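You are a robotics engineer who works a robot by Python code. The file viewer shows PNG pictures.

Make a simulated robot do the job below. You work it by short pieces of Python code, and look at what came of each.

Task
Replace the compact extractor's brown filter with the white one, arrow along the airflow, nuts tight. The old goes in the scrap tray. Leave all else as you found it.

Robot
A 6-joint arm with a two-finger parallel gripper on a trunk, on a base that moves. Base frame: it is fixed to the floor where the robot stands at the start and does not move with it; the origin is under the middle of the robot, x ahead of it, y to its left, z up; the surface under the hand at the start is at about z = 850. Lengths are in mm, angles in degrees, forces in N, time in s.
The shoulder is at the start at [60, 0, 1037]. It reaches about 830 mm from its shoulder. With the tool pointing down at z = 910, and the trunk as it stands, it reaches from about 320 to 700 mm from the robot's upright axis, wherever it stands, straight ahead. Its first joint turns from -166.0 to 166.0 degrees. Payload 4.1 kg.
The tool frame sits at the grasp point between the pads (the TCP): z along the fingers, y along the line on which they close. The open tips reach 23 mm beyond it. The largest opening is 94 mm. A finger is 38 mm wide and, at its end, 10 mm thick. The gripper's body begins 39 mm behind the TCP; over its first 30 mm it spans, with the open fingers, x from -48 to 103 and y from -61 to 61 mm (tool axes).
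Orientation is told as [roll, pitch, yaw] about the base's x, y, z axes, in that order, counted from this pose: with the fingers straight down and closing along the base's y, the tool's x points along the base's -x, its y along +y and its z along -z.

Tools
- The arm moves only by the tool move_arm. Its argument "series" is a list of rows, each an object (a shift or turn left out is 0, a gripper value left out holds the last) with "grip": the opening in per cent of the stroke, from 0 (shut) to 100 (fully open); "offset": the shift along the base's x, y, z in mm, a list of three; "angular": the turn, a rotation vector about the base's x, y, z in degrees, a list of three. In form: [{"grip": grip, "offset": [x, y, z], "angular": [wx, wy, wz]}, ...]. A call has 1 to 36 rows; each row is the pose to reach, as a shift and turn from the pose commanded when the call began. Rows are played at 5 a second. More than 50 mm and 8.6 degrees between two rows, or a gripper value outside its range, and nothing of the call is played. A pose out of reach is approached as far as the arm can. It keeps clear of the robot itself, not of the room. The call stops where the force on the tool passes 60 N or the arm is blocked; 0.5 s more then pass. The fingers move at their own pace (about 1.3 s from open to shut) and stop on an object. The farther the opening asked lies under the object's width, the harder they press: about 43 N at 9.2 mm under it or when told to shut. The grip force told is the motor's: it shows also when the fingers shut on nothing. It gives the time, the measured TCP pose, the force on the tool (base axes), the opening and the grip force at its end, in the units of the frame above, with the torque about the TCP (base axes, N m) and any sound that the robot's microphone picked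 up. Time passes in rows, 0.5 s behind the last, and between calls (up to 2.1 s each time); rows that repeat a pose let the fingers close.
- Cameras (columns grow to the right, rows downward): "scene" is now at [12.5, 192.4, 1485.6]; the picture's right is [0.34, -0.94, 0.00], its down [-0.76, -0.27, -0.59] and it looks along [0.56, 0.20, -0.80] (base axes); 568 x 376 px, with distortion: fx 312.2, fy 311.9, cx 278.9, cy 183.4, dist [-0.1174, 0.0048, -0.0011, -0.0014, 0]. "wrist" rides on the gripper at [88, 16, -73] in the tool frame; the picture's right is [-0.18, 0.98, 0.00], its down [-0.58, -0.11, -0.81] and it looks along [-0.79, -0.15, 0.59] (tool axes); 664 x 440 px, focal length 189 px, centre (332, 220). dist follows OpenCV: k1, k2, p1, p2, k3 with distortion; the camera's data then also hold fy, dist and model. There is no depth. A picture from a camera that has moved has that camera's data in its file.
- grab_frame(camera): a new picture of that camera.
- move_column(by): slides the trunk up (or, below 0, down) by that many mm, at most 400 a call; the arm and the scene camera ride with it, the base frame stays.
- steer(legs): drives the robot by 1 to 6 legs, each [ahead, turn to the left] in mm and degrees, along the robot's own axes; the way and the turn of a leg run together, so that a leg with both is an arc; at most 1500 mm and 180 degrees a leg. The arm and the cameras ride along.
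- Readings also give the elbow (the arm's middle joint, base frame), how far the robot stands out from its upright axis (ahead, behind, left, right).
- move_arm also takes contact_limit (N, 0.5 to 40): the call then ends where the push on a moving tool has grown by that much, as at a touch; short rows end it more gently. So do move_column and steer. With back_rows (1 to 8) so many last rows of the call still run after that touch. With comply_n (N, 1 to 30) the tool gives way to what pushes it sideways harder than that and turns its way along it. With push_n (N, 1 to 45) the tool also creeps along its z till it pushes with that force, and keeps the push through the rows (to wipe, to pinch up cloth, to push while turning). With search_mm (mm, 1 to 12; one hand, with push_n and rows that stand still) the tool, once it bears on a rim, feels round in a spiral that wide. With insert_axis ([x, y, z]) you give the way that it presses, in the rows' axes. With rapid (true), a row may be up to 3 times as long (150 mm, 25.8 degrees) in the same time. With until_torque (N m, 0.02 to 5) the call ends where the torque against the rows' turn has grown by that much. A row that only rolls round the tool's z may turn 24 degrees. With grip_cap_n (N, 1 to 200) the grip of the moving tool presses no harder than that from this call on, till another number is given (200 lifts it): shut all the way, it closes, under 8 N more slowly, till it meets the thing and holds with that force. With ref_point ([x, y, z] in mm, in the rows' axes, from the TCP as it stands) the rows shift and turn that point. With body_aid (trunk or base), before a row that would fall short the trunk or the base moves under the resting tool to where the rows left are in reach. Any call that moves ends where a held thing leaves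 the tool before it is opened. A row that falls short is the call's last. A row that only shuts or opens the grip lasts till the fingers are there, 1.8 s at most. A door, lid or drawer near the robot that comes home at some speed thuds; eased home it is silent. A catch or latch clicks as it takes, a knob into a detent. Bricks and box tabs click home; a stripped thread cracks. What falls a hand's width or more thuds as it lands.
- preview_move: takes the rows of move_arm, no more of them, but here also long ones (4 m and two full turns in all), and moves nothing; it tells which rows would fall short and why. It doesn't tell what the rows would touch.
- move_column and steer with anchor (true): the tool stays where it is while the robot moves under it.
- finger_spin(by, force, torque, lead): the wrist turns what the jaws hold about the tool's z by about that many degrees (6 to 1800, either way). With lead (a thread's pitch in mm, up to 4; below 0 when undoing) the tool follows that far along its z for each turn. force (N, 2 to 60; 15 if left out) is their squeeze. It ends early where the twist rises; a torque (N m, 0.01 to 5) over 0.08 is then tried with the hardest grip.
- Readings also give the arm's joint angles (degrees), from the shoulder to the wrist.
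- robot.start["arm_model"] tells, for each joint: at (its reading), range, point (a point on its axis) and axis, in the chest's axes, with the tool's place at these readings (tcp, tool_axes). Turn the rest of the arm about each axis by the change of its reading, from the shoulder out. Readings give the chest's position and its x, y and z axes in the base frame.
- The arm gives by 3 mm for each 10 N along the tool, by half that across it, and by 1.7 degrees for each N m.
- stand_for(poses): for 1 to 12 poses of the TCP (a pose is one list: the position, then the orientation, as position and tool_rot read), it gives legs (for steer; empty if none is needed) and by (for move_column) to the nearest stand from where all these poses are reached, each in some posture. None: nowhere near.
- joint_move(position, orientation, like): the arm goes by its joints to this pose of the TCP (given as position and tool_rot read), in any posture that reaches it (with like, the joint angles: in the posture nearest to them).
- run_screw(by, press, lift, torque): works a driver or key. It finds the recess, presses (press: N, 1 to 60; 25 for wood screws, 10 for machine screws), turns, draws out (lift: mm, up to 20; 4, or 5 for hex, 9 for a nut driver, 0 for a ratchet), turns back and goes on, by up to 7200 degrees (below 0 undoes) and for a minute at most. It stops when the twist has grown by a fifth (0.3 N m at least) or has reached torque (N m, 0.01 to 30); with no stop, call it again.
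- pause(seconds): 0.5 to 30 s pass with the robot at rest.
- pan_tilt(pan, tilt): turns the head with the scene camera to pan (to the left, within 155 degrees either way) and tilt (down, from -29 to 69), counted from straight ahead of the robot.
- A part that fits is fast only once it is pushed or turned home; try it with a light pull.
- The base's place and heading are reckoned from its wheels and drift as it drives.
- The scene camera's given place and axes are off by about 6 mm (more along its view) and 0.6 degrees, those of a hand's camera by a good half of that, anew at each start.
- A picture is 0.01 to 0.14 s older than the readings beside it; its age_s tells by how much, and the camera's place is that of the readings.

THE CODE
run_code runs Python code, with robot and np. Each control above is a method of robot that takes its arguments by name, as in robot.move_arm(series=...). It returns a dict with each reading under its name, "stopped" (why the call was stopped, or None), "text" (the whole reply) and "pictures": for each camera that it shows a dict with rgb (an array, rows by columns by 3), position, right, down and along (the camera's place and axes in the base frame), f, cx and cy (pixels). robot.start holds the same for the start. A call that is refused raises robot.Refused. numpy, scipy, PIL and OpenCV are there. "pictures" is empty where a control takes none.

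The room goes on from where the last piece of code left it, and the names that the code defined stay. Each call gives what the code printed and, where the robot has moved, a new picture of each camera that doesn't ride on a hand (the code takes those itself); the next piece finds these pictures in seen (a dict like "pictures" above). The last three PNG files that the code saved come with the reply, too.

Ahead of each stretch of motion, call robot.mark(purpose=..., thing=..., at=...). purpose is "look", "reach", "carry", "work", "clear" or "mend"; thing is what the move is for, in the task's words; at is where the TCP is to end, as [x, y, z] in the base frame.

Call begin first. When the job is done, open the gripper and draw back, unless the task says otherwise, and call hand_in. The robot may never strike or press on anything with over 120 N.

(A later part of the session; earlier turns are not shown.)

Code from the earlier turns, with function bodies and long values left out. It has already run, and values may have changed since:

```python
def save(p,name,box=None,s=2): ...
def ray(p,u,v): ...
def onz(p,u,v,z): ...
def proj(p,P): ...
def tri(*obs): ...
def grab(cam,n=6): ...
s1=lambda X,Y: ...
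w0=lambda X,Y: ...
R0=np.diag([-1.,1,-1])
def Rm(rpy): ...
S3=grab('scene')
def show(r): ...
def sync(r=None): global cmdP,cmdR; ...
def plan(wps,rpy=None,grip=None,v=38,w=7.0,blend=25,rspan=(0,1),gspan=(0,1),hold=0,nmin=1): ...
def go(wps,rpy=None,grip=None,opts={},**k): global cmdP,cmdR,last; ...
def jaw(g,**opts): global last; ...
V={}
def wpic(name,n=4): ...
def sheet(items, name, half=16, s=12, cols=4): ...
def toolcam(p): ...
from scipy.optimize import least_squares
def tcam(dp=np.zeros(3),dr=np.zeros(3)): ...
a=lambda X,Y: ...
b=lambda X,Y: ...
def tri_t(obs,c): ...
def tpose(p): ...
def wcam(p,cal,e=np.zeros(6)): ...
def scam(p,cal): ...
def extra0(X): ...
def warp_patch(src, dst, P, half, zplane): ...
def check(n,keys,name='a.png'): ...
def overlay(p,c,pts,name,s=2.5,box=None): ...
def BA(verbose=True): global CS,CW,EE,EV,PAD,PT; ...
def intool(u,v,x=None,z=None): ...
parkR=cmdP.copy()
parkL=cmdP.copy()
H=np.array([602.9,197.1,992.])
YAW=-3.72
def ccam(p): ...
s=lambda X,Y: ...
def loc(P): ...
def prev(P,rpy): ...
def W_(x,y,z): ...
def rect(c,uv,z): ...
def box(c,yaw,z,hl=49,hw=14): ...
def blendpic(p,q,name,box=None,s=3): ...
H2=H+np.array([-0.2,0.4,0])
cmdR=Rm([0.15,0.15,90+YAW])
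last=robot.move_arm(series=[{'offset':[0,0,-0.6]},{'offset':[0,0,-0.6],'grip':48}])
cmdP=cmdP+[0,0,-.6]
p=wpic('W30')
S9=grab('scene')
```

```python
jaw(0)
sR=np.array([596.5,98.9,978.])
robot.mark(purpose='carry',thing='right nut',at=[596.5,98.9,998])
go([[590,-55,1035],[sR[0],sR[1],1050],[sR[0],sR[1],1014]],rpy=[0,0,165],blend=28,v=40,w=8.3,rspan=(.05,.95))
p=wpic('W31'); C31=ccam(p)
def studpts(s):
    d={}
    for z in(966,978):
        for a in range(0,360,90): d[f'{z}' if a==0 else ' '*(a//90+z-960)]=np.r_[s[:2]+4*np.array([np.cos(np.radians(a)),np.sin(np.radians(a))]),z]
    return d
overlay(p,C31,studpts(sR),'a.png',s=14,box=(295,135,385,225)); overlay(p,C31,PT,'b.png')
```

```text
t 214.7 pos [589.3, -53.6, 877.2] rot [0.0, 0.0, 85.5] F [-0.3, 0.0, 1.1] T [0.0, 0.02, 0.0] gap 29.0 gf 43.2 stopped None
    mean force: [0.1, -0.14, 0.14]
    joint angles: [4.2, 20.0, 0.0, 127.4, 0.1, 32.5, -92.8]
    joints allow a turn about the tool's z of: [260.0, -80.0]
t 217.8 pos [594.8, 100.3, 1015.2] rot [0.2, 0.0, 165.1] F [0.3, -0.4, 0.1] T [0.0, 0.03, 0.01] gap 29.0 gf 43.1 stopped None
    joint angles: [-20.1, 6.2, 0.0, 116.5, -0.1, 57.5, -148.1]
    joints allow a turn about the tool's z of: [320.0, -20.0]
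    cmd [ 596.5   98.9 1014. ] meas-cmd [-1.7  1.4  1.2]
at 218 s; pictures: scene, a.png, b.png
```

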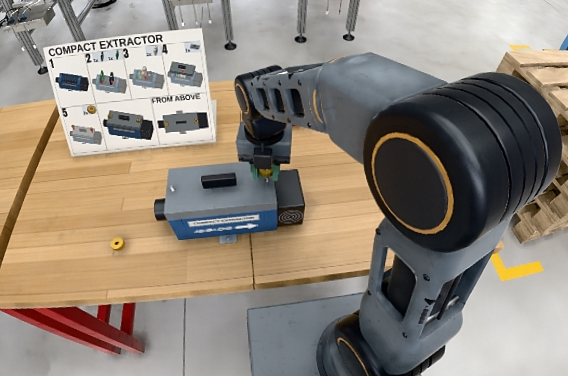

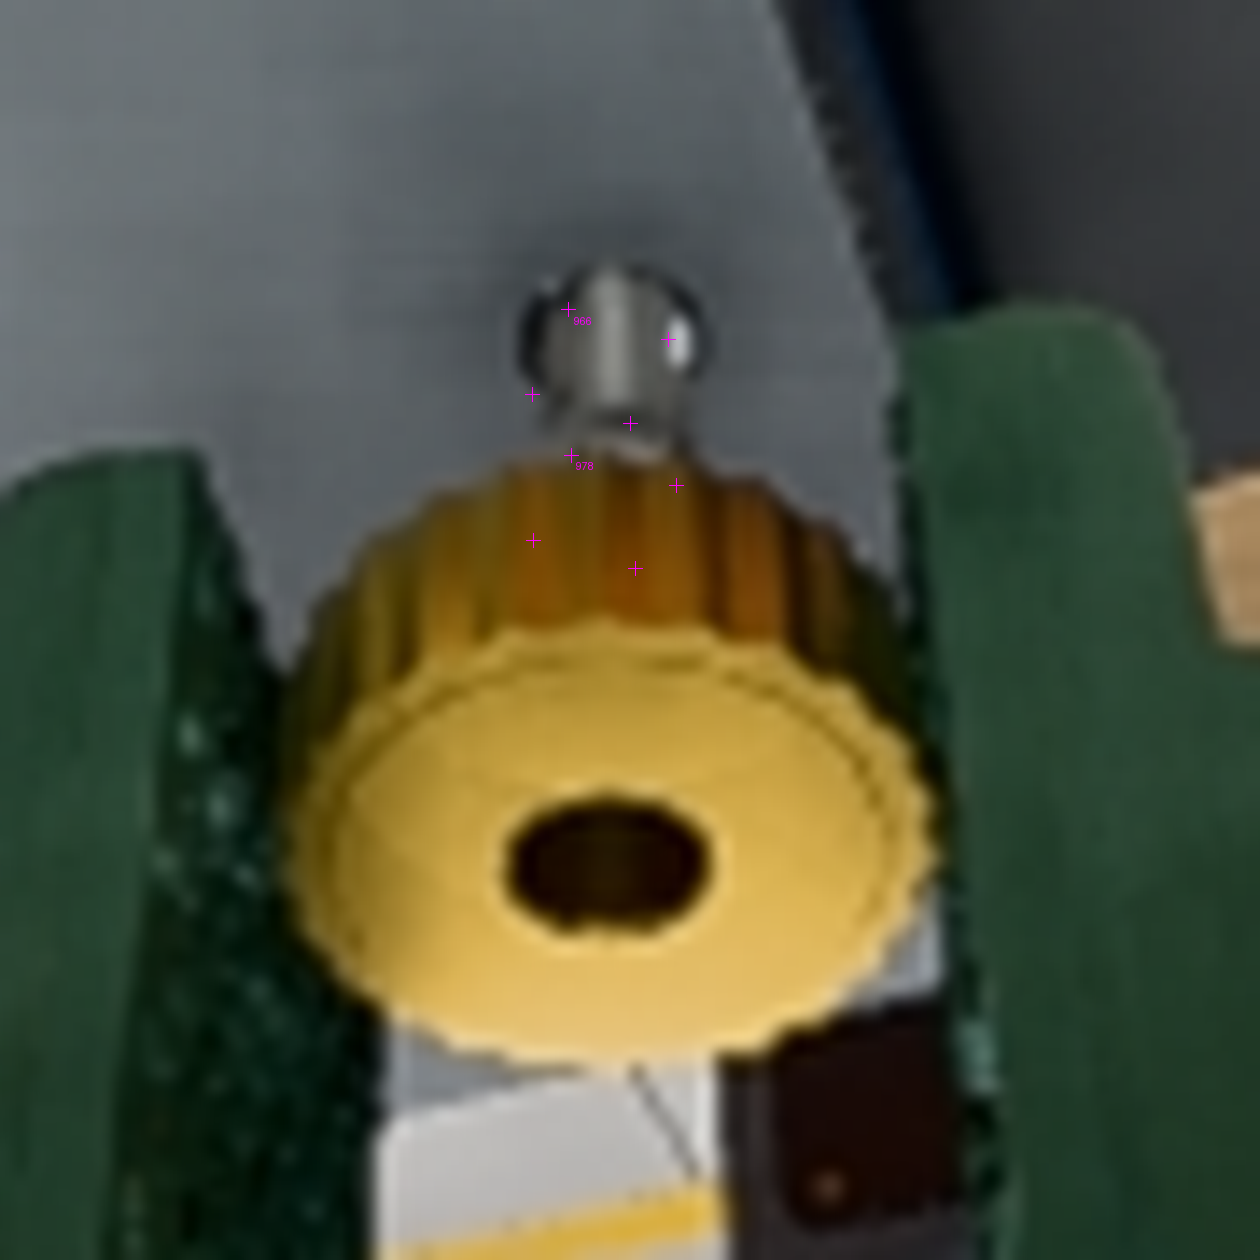

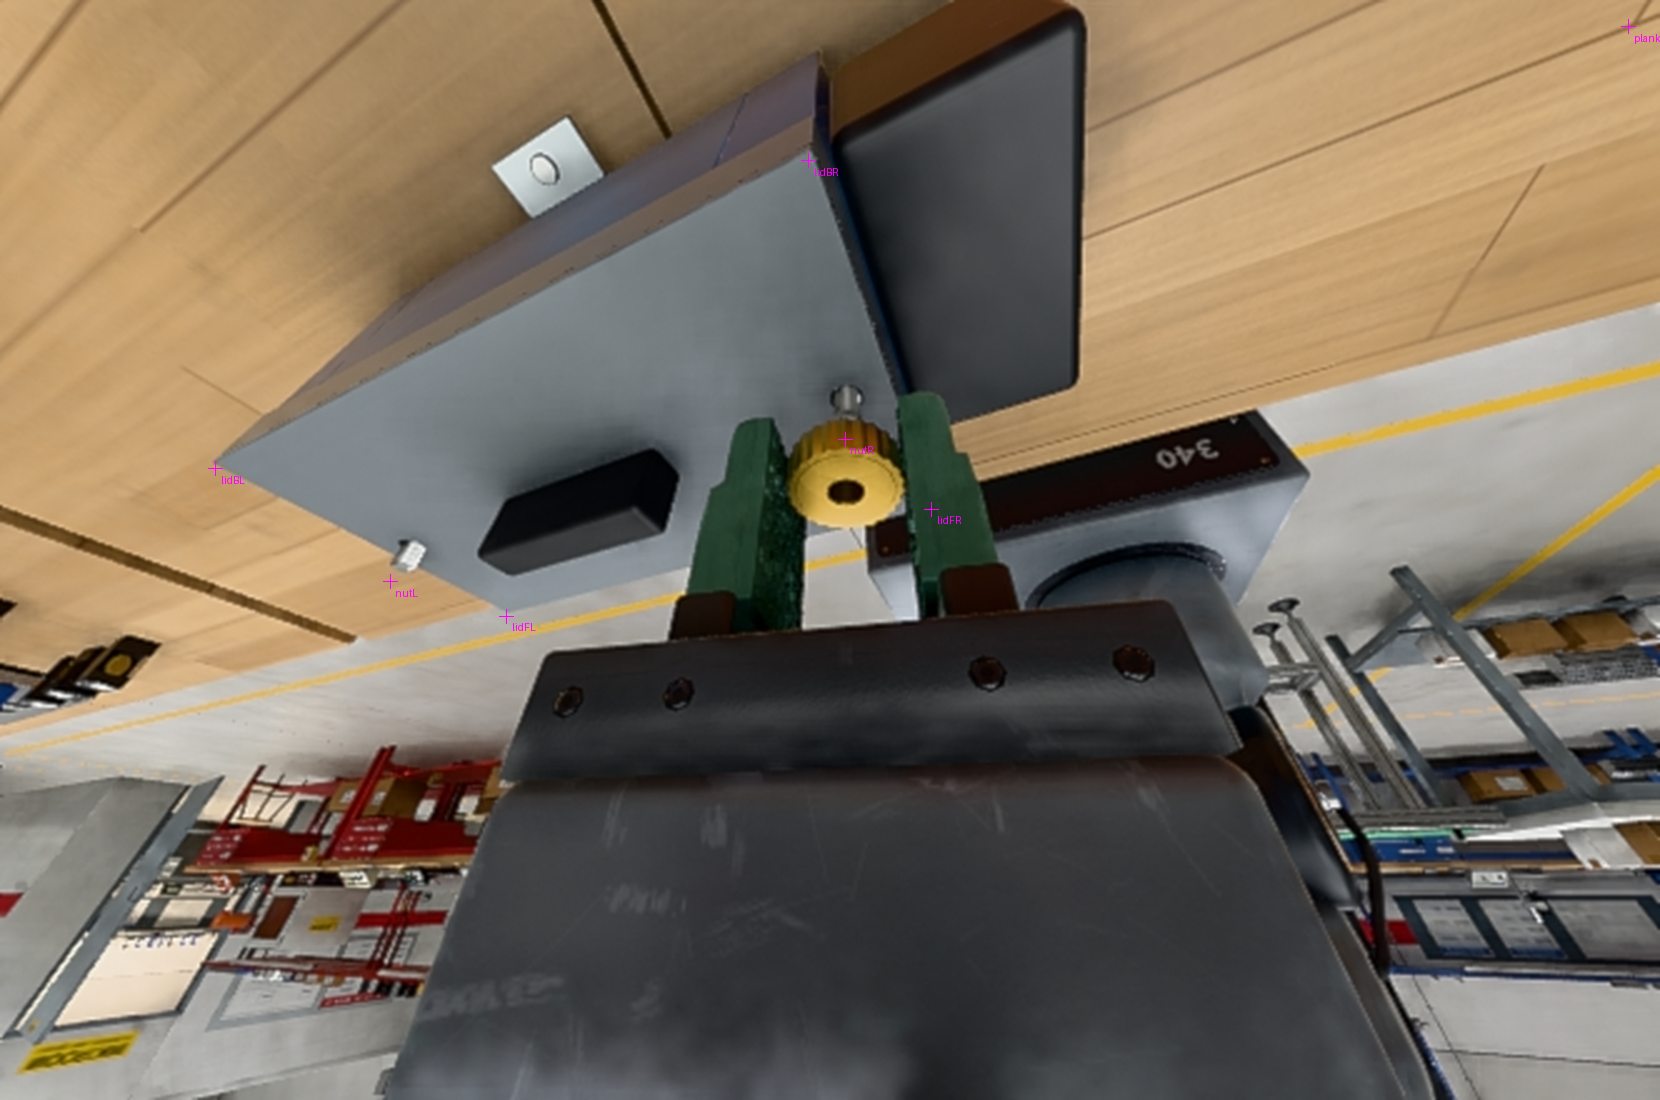

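```python
def pnp(p,obs,P0,R_0):
    def cam(e):
        q=dict(p); q['tp']=(P0,R_0.as_matrix()@R0); return wcam(q,CW,e)
    f=lambda e: np.r_[np.ravel([(proj(cam(e),X)-uv)/.5 for X,uv in obs]),e/[2,2,2,.25,.25,.25]]
    s=least_squares(f,np.zeros(6)); print('pnp',s.x,'res',s.fun[:-6]*.5); return s.x,cam(s.x)
obs=[(PT['lidBR'],(811/2.5,148/2.5)),(PT['lidBL'],(215/2.5,462/2.5)),(PT['lidFL'],(506/2.5,612/2.5)),(PT['plankT'],(1634/2.5,23/2.5))]
e,c=pnp(V['W31'],obs,cmdP,cmdR)
sheet([('',V['W31'],*uv) for X,uv in obs],'a.png',half=10,s=15)
for zt in(1014,1015,1016): print(zt,intool(295+613/14,135+338/14,z=zt-966))
for zn in(10,11,11.8): print(zn,intool(295+608/14,135+864/14,z=zn))
```

```text
pnp [-1.4   0.98  1.04  0.1  -0.19  0.08] res [ 0.09  0.32 -0.17 -0.32  0.1   0.2  -0.06 -0.26]
1014 [ 1.71  0.97 48.  ]
1015 [ 1.    0.88 49.  ]
1016 [ 0.29  0.78 50.  ]
10 [ 1.62 -0.05 10.  ]
11 [ 0.59 -0.2  11.  ]
11.8 [-0.24 -0.32 11.8 ]
at 218 s; pictures: a.png
```

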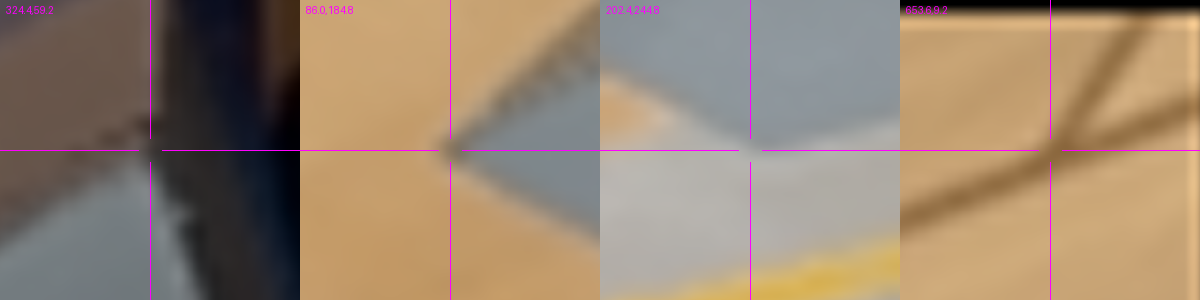

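```python
d=cmdR.apply(R0@np.array([0.9,1.0,0])); xy=(cmdP+d)[:2]; print(xy)
r=go([np.r_[xy,1009],np.r_[xy,992]],v=2.5,blend=2,opts=dict(contact_limit=4))
p=wpic('W32'); save(p,'a.png',box=(240,120,440,270),s=7)
```

```text
[597.11  97.7 ]
t 219.9 pos [596.5, 100.6, 1003.8] rot [0.2, 0.0, 165.0] F [0.5, 0.5, 1.0] T [0.0, 0.01, -0.01] gap 29.0 gf 43.2 stopped stopped in row 8: the force on the tool changed by as much as was asked; the commanded pose now lies on the row's line, as far along as the tool got
    joint angles: [-20.0, 7.4, 0.0, 117.1, -0.1, 55.6, -148.1]
    joints allow a turn about the tool's z of: [320.0, -20.0]
    stopped in row 8: the force on the tool changed by as much as was asked; the commanded pose now lies on the row's line, as far along as the tool got
    cmd [ 596.5  100.6 1003.8] meas-cmd [0. 0. 0.]
at 220 s; pictures: scene, a.png
```

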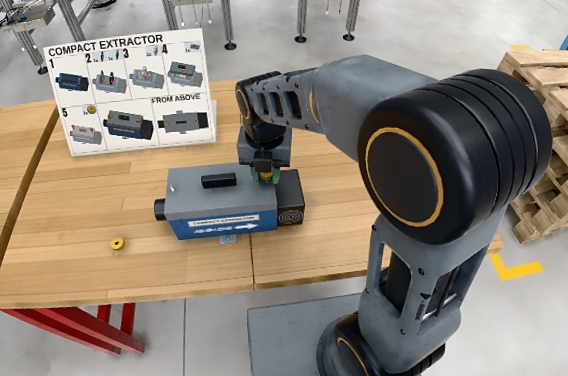

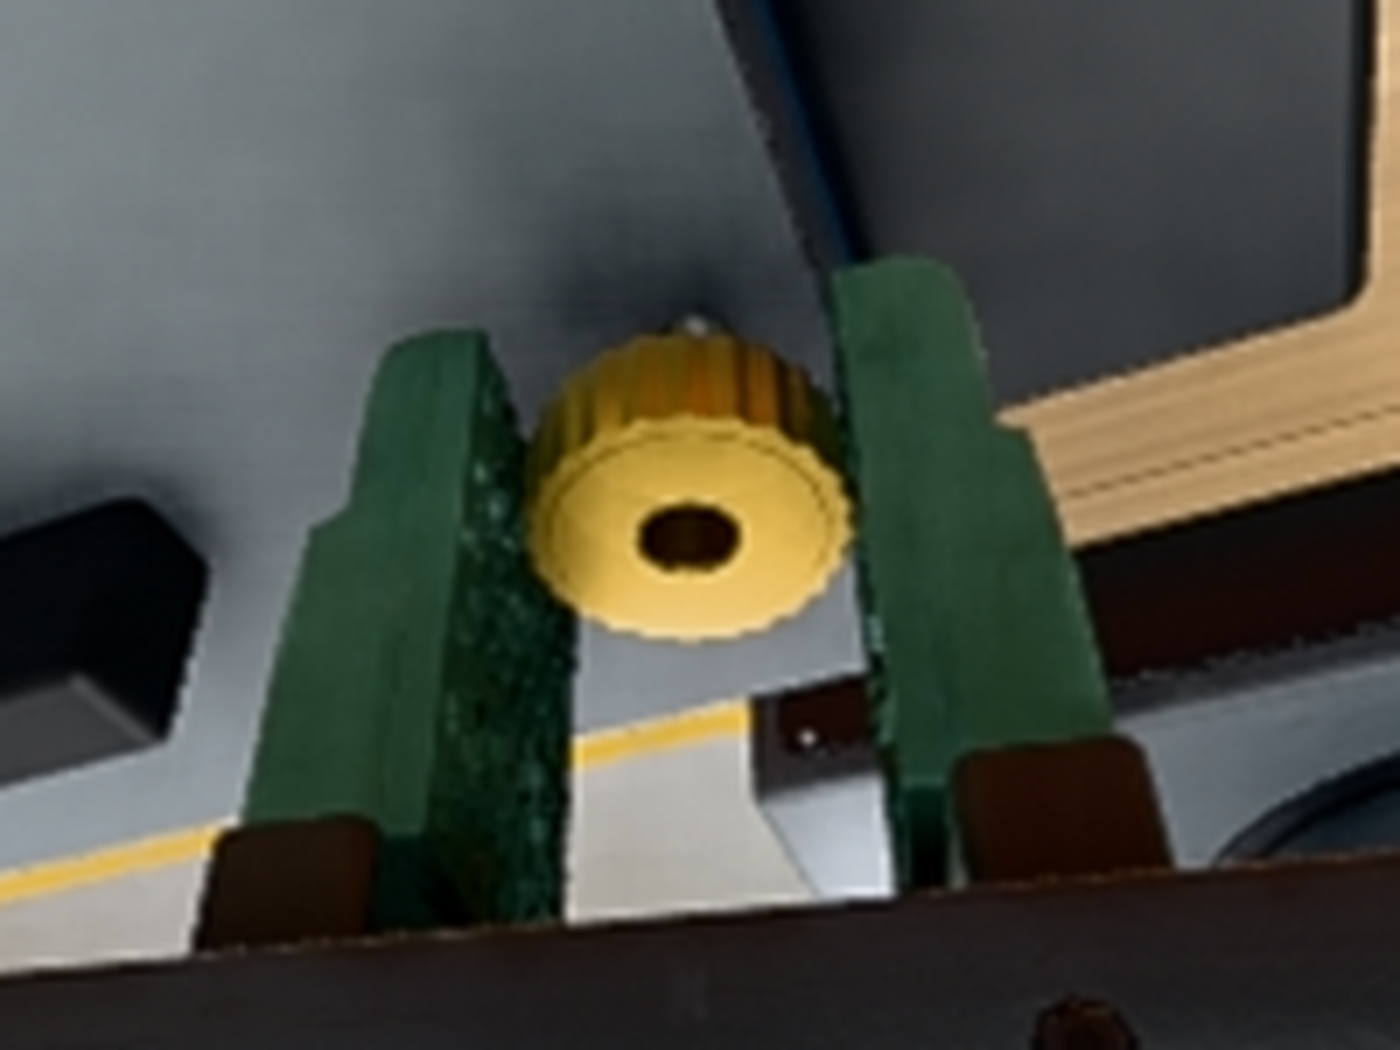

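```python
cmdR=Rm([0,0,165]); d=cmdR.apply(R0@np.array([0,1.4,0]))
robot.mark(purpose='work',thing='right nut',at=[596.5,98.9,993])
rows=[{'offset':(d*f).tolist()} for f in(.5,1,1,1,1,1)]
last=r=robot.move_arm(series=rows,push_n=4); show(r); sync()
p=wpic('W33'); save(p,'a.png',box=(240,120,440,270),s=7)
```

```text
t 221.3 pos [596.0, 99.1, 1002.2] rot [0.2, -0.1, 165.0] F [-2.2, 0.5, 3.2] T [0.02, 0.07, 0.0] gap 29.0 gf 43.0 stopped None
    mean force: [-1.9, 0.98, 1.7]
    joint angles: [-19.8, 7.4, 0.0, 117.4, 0.1, 55.5, -148.4]
    joints allow a turn about the tool's z of: [320.0, -20.0]
at 221 s; pictures: scene, a.png
```

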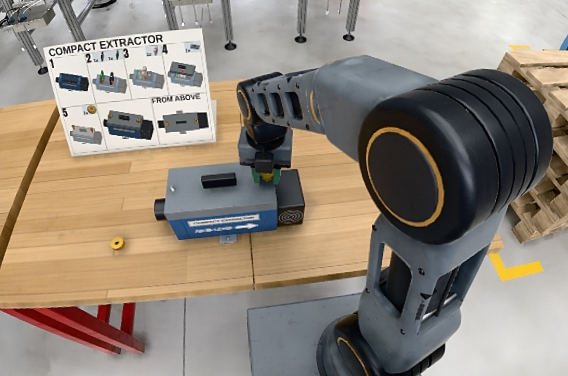

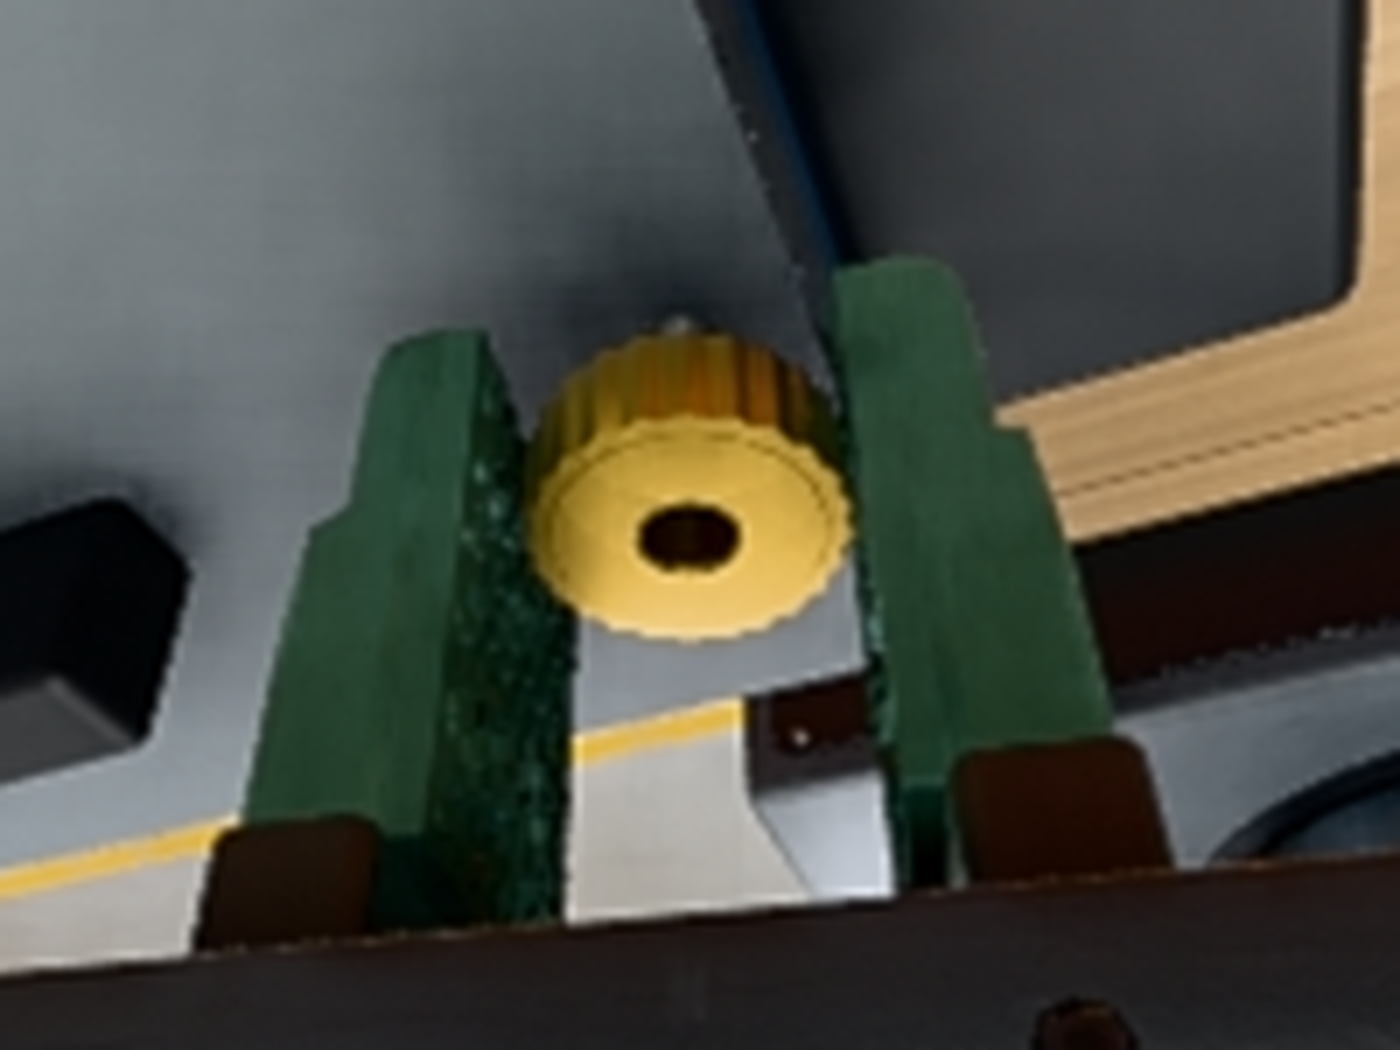

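```python
d=np.array([-0.6,0.3,0])
rows=[{'offset':(d*f).tolist()} for f in(.5,1,1,1,1,1,1)]
last=r=robot.move_arm(series=rows,push_n=7); show(r); sync()
p=wpic('W34'); save(p,'a.png',box=(240,120,440,270),s=7)
```

```text
t 222.9 pos [594.2, 98.8, 1000.4] rot [-0.2, -0.3, 165.1] F [-1.2, 3.0, 4.3] T [0.08, 0.07, -0.03] gap 29.0 gf 43.2 stopped None
    mean force: [-2.36, 2.49, 5.79]
    joint angles: [-19.8, 7.3, 0.0, 117.6, 0.2, 55.2, -148.5]
    joints allow a turn about the tool's z of: [320.0, -20.0]
at 223 s; pictures: scene, a.png
```

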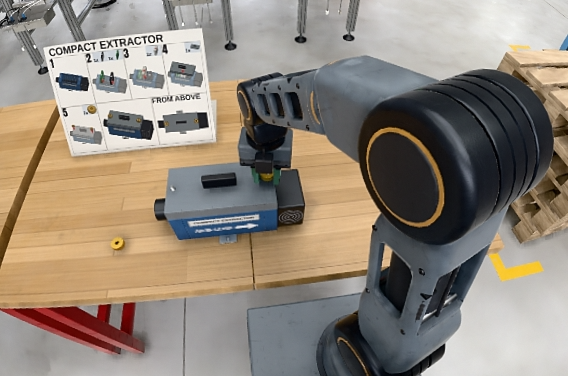

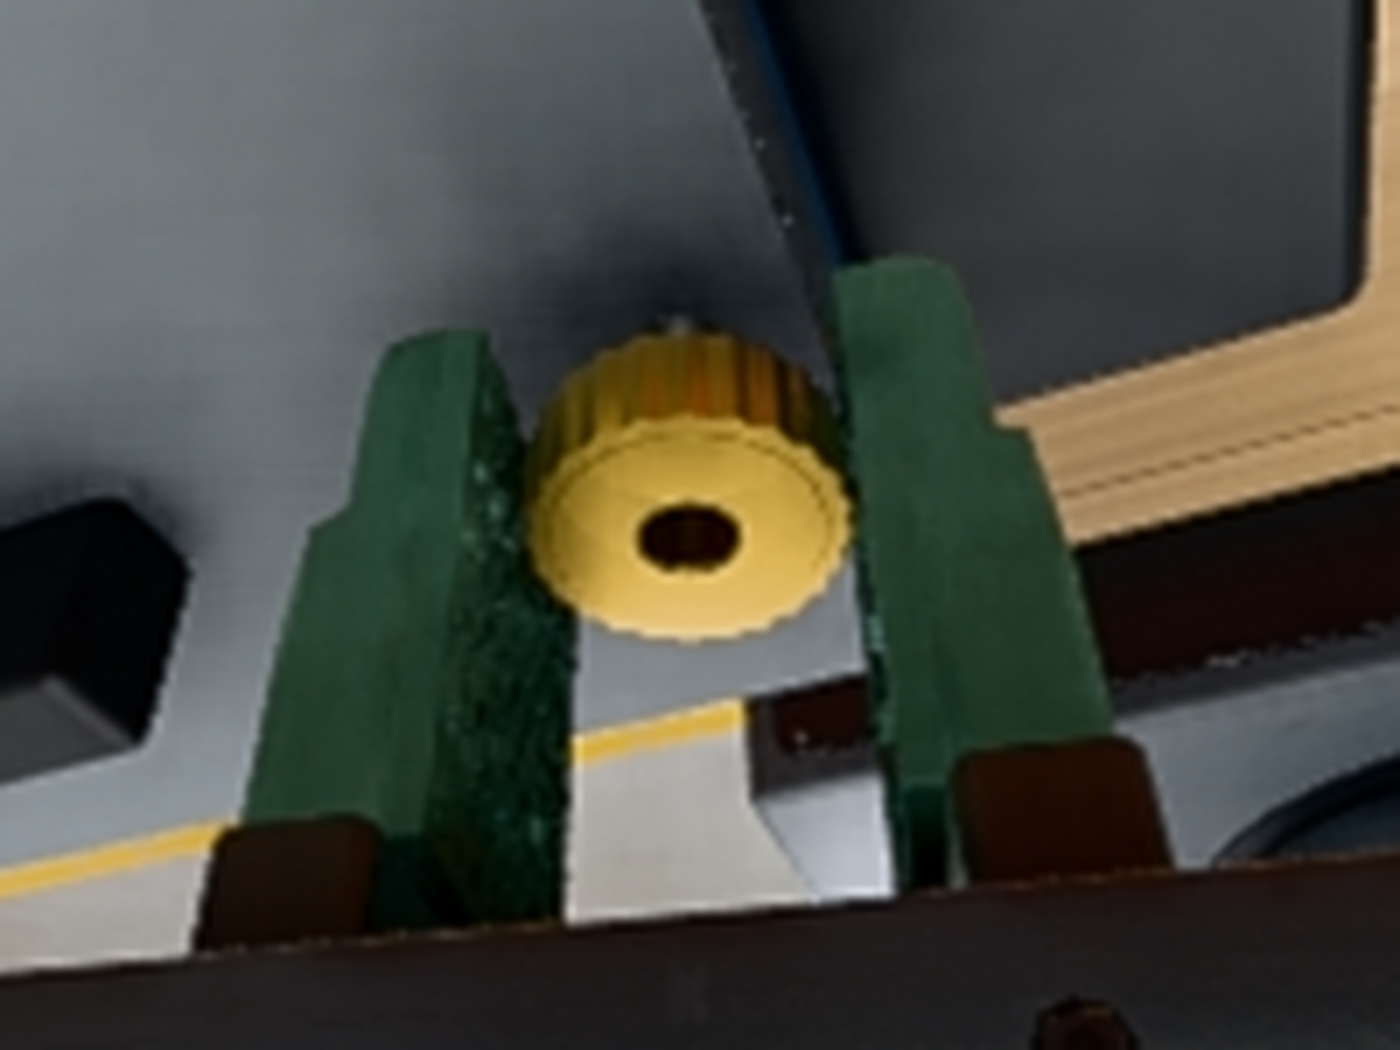

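```python
rows=[{'angular':[0,0,-float(a)]} for a in [8,22,40,60,82,104,126,148,170,192,214,236,258,278,292,300]]
last=r=robot.move_arm(series=rows,push_n=5,until_torque=0.3); show(r); sync()
p=wpic('W35'); save(p,'a.png',box=(240,120,440,270),s=7); overlay(p,wcam(p,CW),PT,'b.png')
```

```text
t 226.6 pos [594.4, 97.5, 996.9] rot [-0.1, -0.2, -134.7] F [0.6, 0.6, 5.0] T [0.02, 0.04, -0.02] gap 29.0 gf 42.4 stopped None
    joint angles: [-19.8, 7.7, 0.0, 118.1, 0.0, 54.4, 151.2]
    joints allow a turn about the tool's z of: [20.0, -320.0]
at 227 s; pictures: scene, a.png, b.png
```

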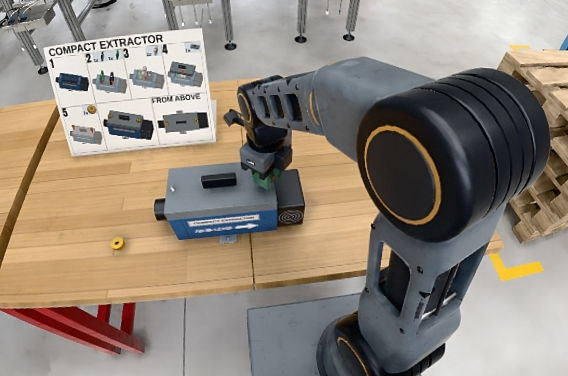

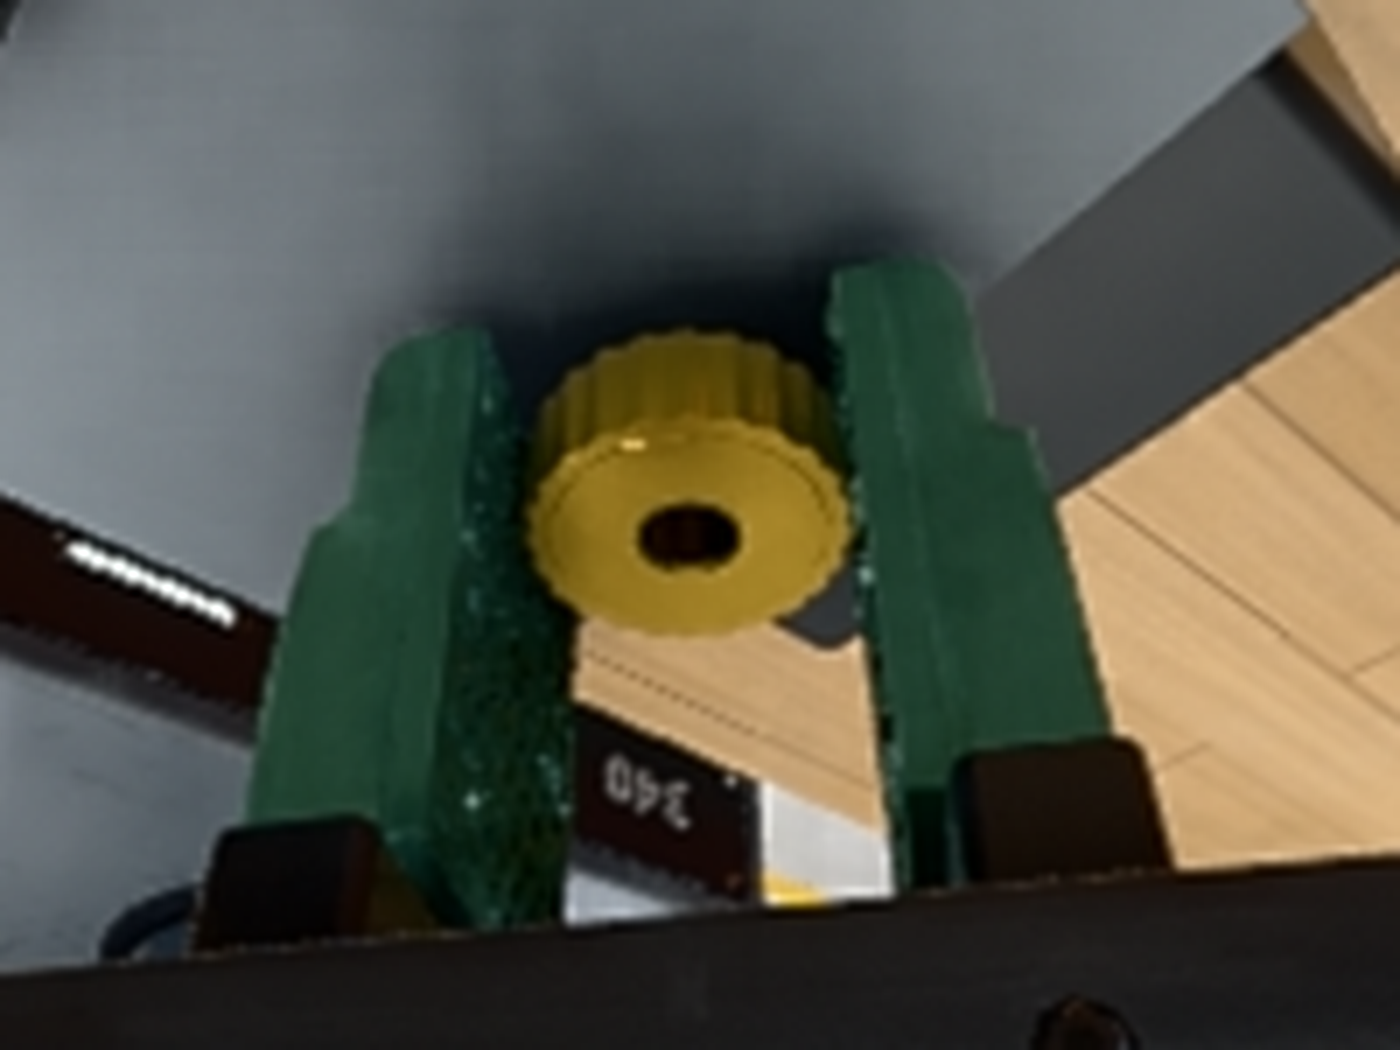

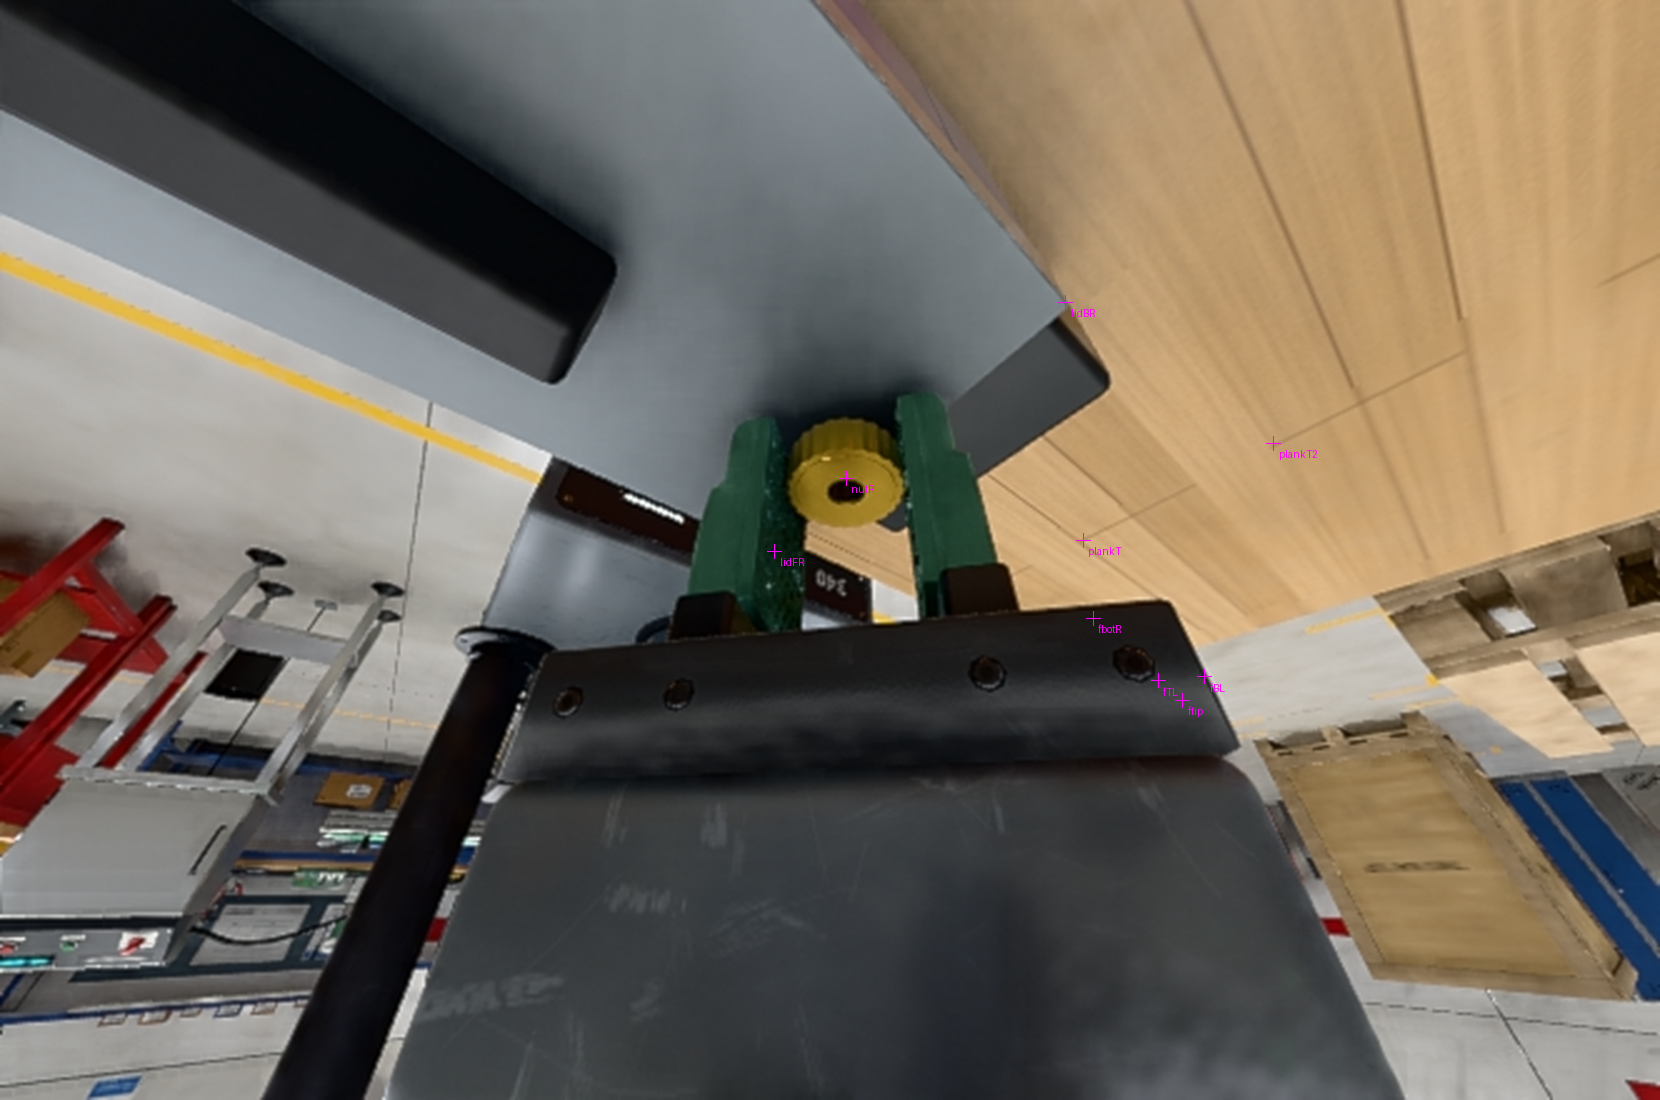

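```python
angs=[8,22,40,60,82,104,126,148,170,192,214,236,258,278,292,300]
rows=[{'grip':43}]+[{'angular':[0,0,float(a)]} for a in angs]
last=r=robot.move_arm(series=rows); show(r); sync()
p=wpic('W36'); save(p,'a.png',box=(240,120,440,270),s=6)
last=r=robot.finger_spin(by=1800,force=20,torque=0.8,lead=1.2); show(r); sync()
p=wpic('W37'); save(p,'b.png',box=(240,120,440,270),s=7); overlay(p,wcam(p,CW),PT,'c.png')
```

```text
t 231.2 pos [595.6, 98.8, 994.3] rot [-0.1, -0.2, 165.2] F [-0.9, -0.8, -0.2] T [-0.01, -0.01, -0.02] gap 41.0 gf 0.0 stopped None
    joint angles: [-19.7, 7.9, 0.0, 118.2, 0.2, 54.1, -148.9]
    joints allow a turn about the tool's z of: [320.0, -20.0]
t 286.1 pos [596.4, 100.6, 989.3] rot [0.5, -0.2, 6.6] F [0.2, -0.5, 0.0] T [0.0, 0.03, 0.02] gap 45.5 gf 0.1 stopped it turns too hard, or the strokes slip, at about 0.56 N m
    mean force: [-0.22, 0.11, 0.2]
    joint angles: [-19.7, 8.3, 0.0, 118.6, 0.5, 52.8, 9.6]
    fingers rolled: 1220.0
    strokes: 9
    stopped: it turns too hard, or the strokes slip, at about 0.56 N m
at 286 s; pictures: scene, a.png, b.png, c.png
```

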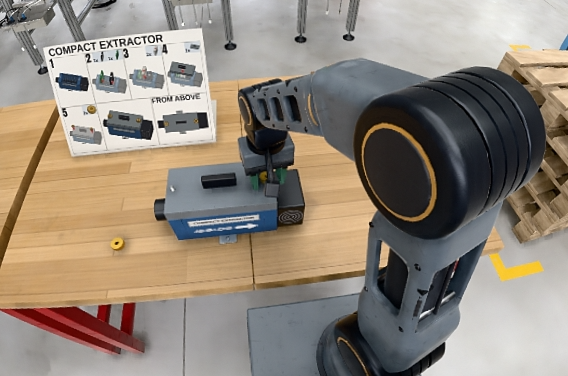

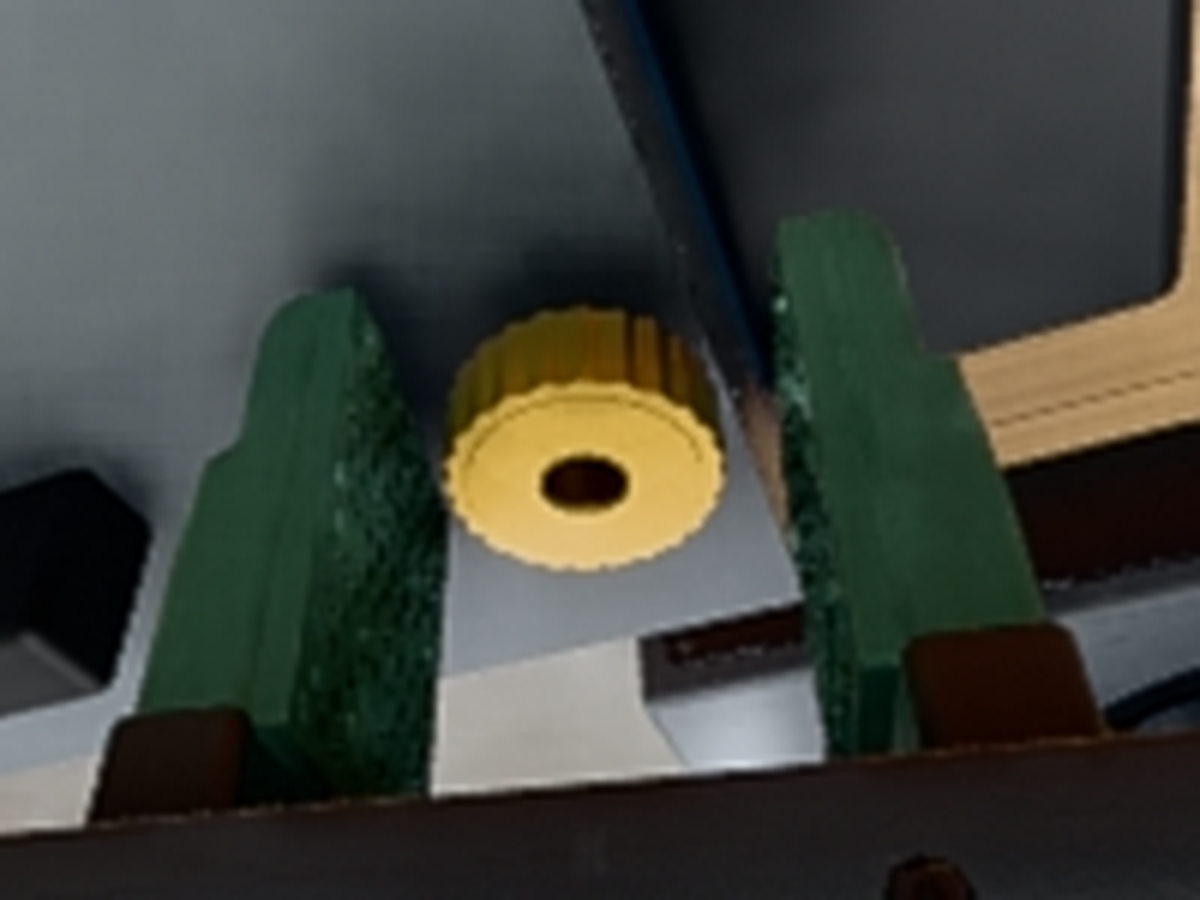

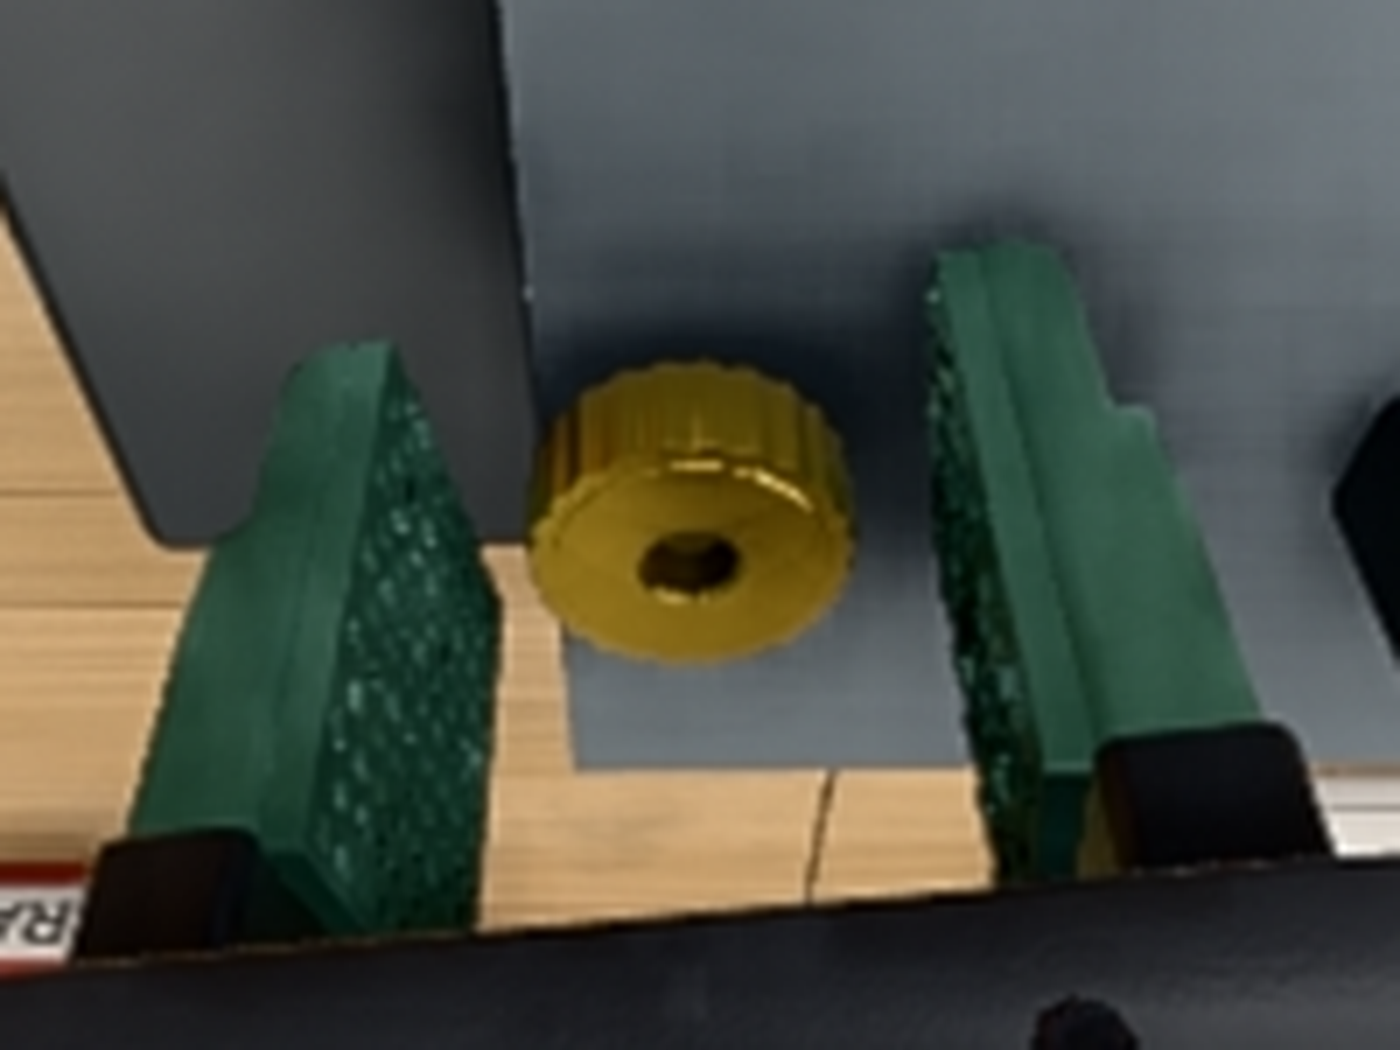

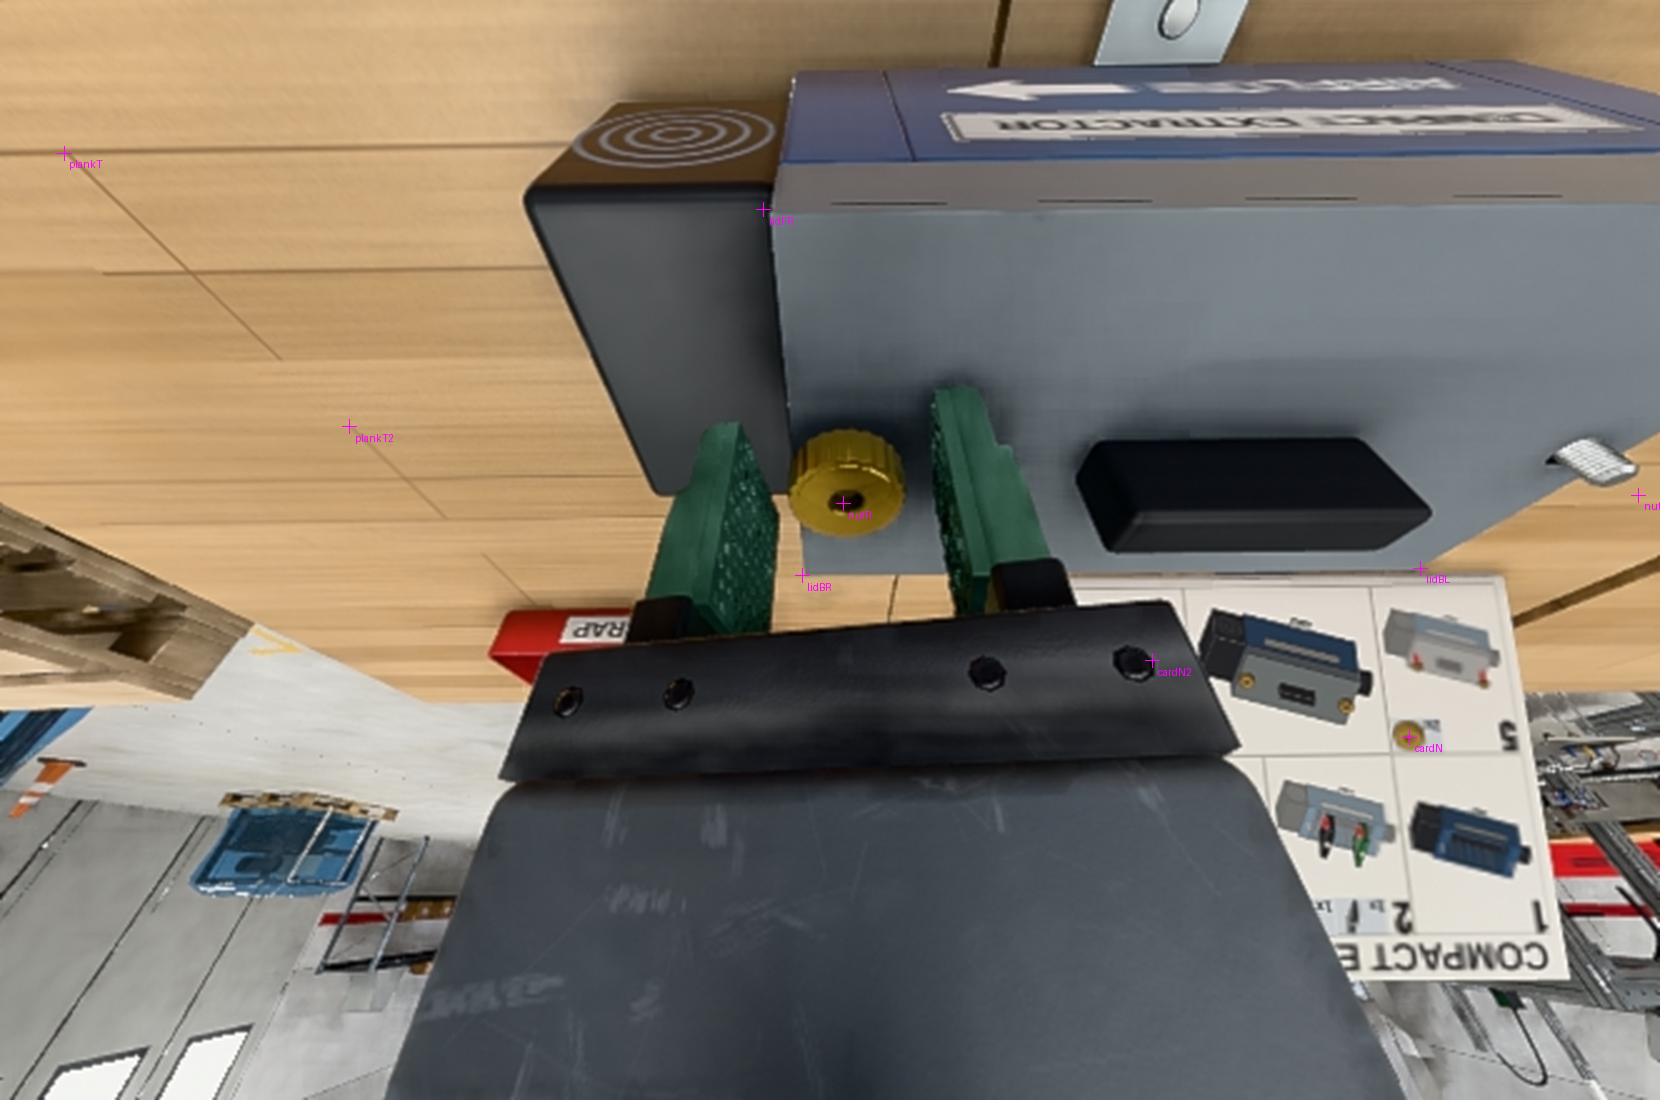

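```python
cmdP=np.array([596.6,99.1,989.3]); cmdR=Rm([0.45,-0.25,6.4])
robot.mark(purpose='reach',thing='left nut',at=parkL.round(1).tolist())
go([[596.6,99.1,1060],[560,450,1030],parkL+[0,0,1.0]],rpy=[0,0,140.2],blend=35,v=42,w=8.4,rspan=(.02,.84))
p=wpic('W38'); blendpic(V['W13'],p,'a.png',box=(240,120,440,270),s=7); blendpic(V['W13'],p,'b.png',s=2.5)
```

```text
t 290.8 pos [560.6, 449.8, 876.7] rot [-0.1, -0.3, 140.7] F [0.4, 0.8, 0.5] T [-0.01, 0.03, 0.0] gap 45.5 gf 0.1 stopped None
    joint angles: [-58.1, 49.2, 0.0, 74.9, 0.2, 55.8, -85.9]
    joints allow a turn about the tool's z of: [250.0, -80.0]
    cmd [560.  450.  876.3] meas-cmd [ 0.6 -0.2  0.4]
at 291 s; pictures: scene, a.png, b.png
```

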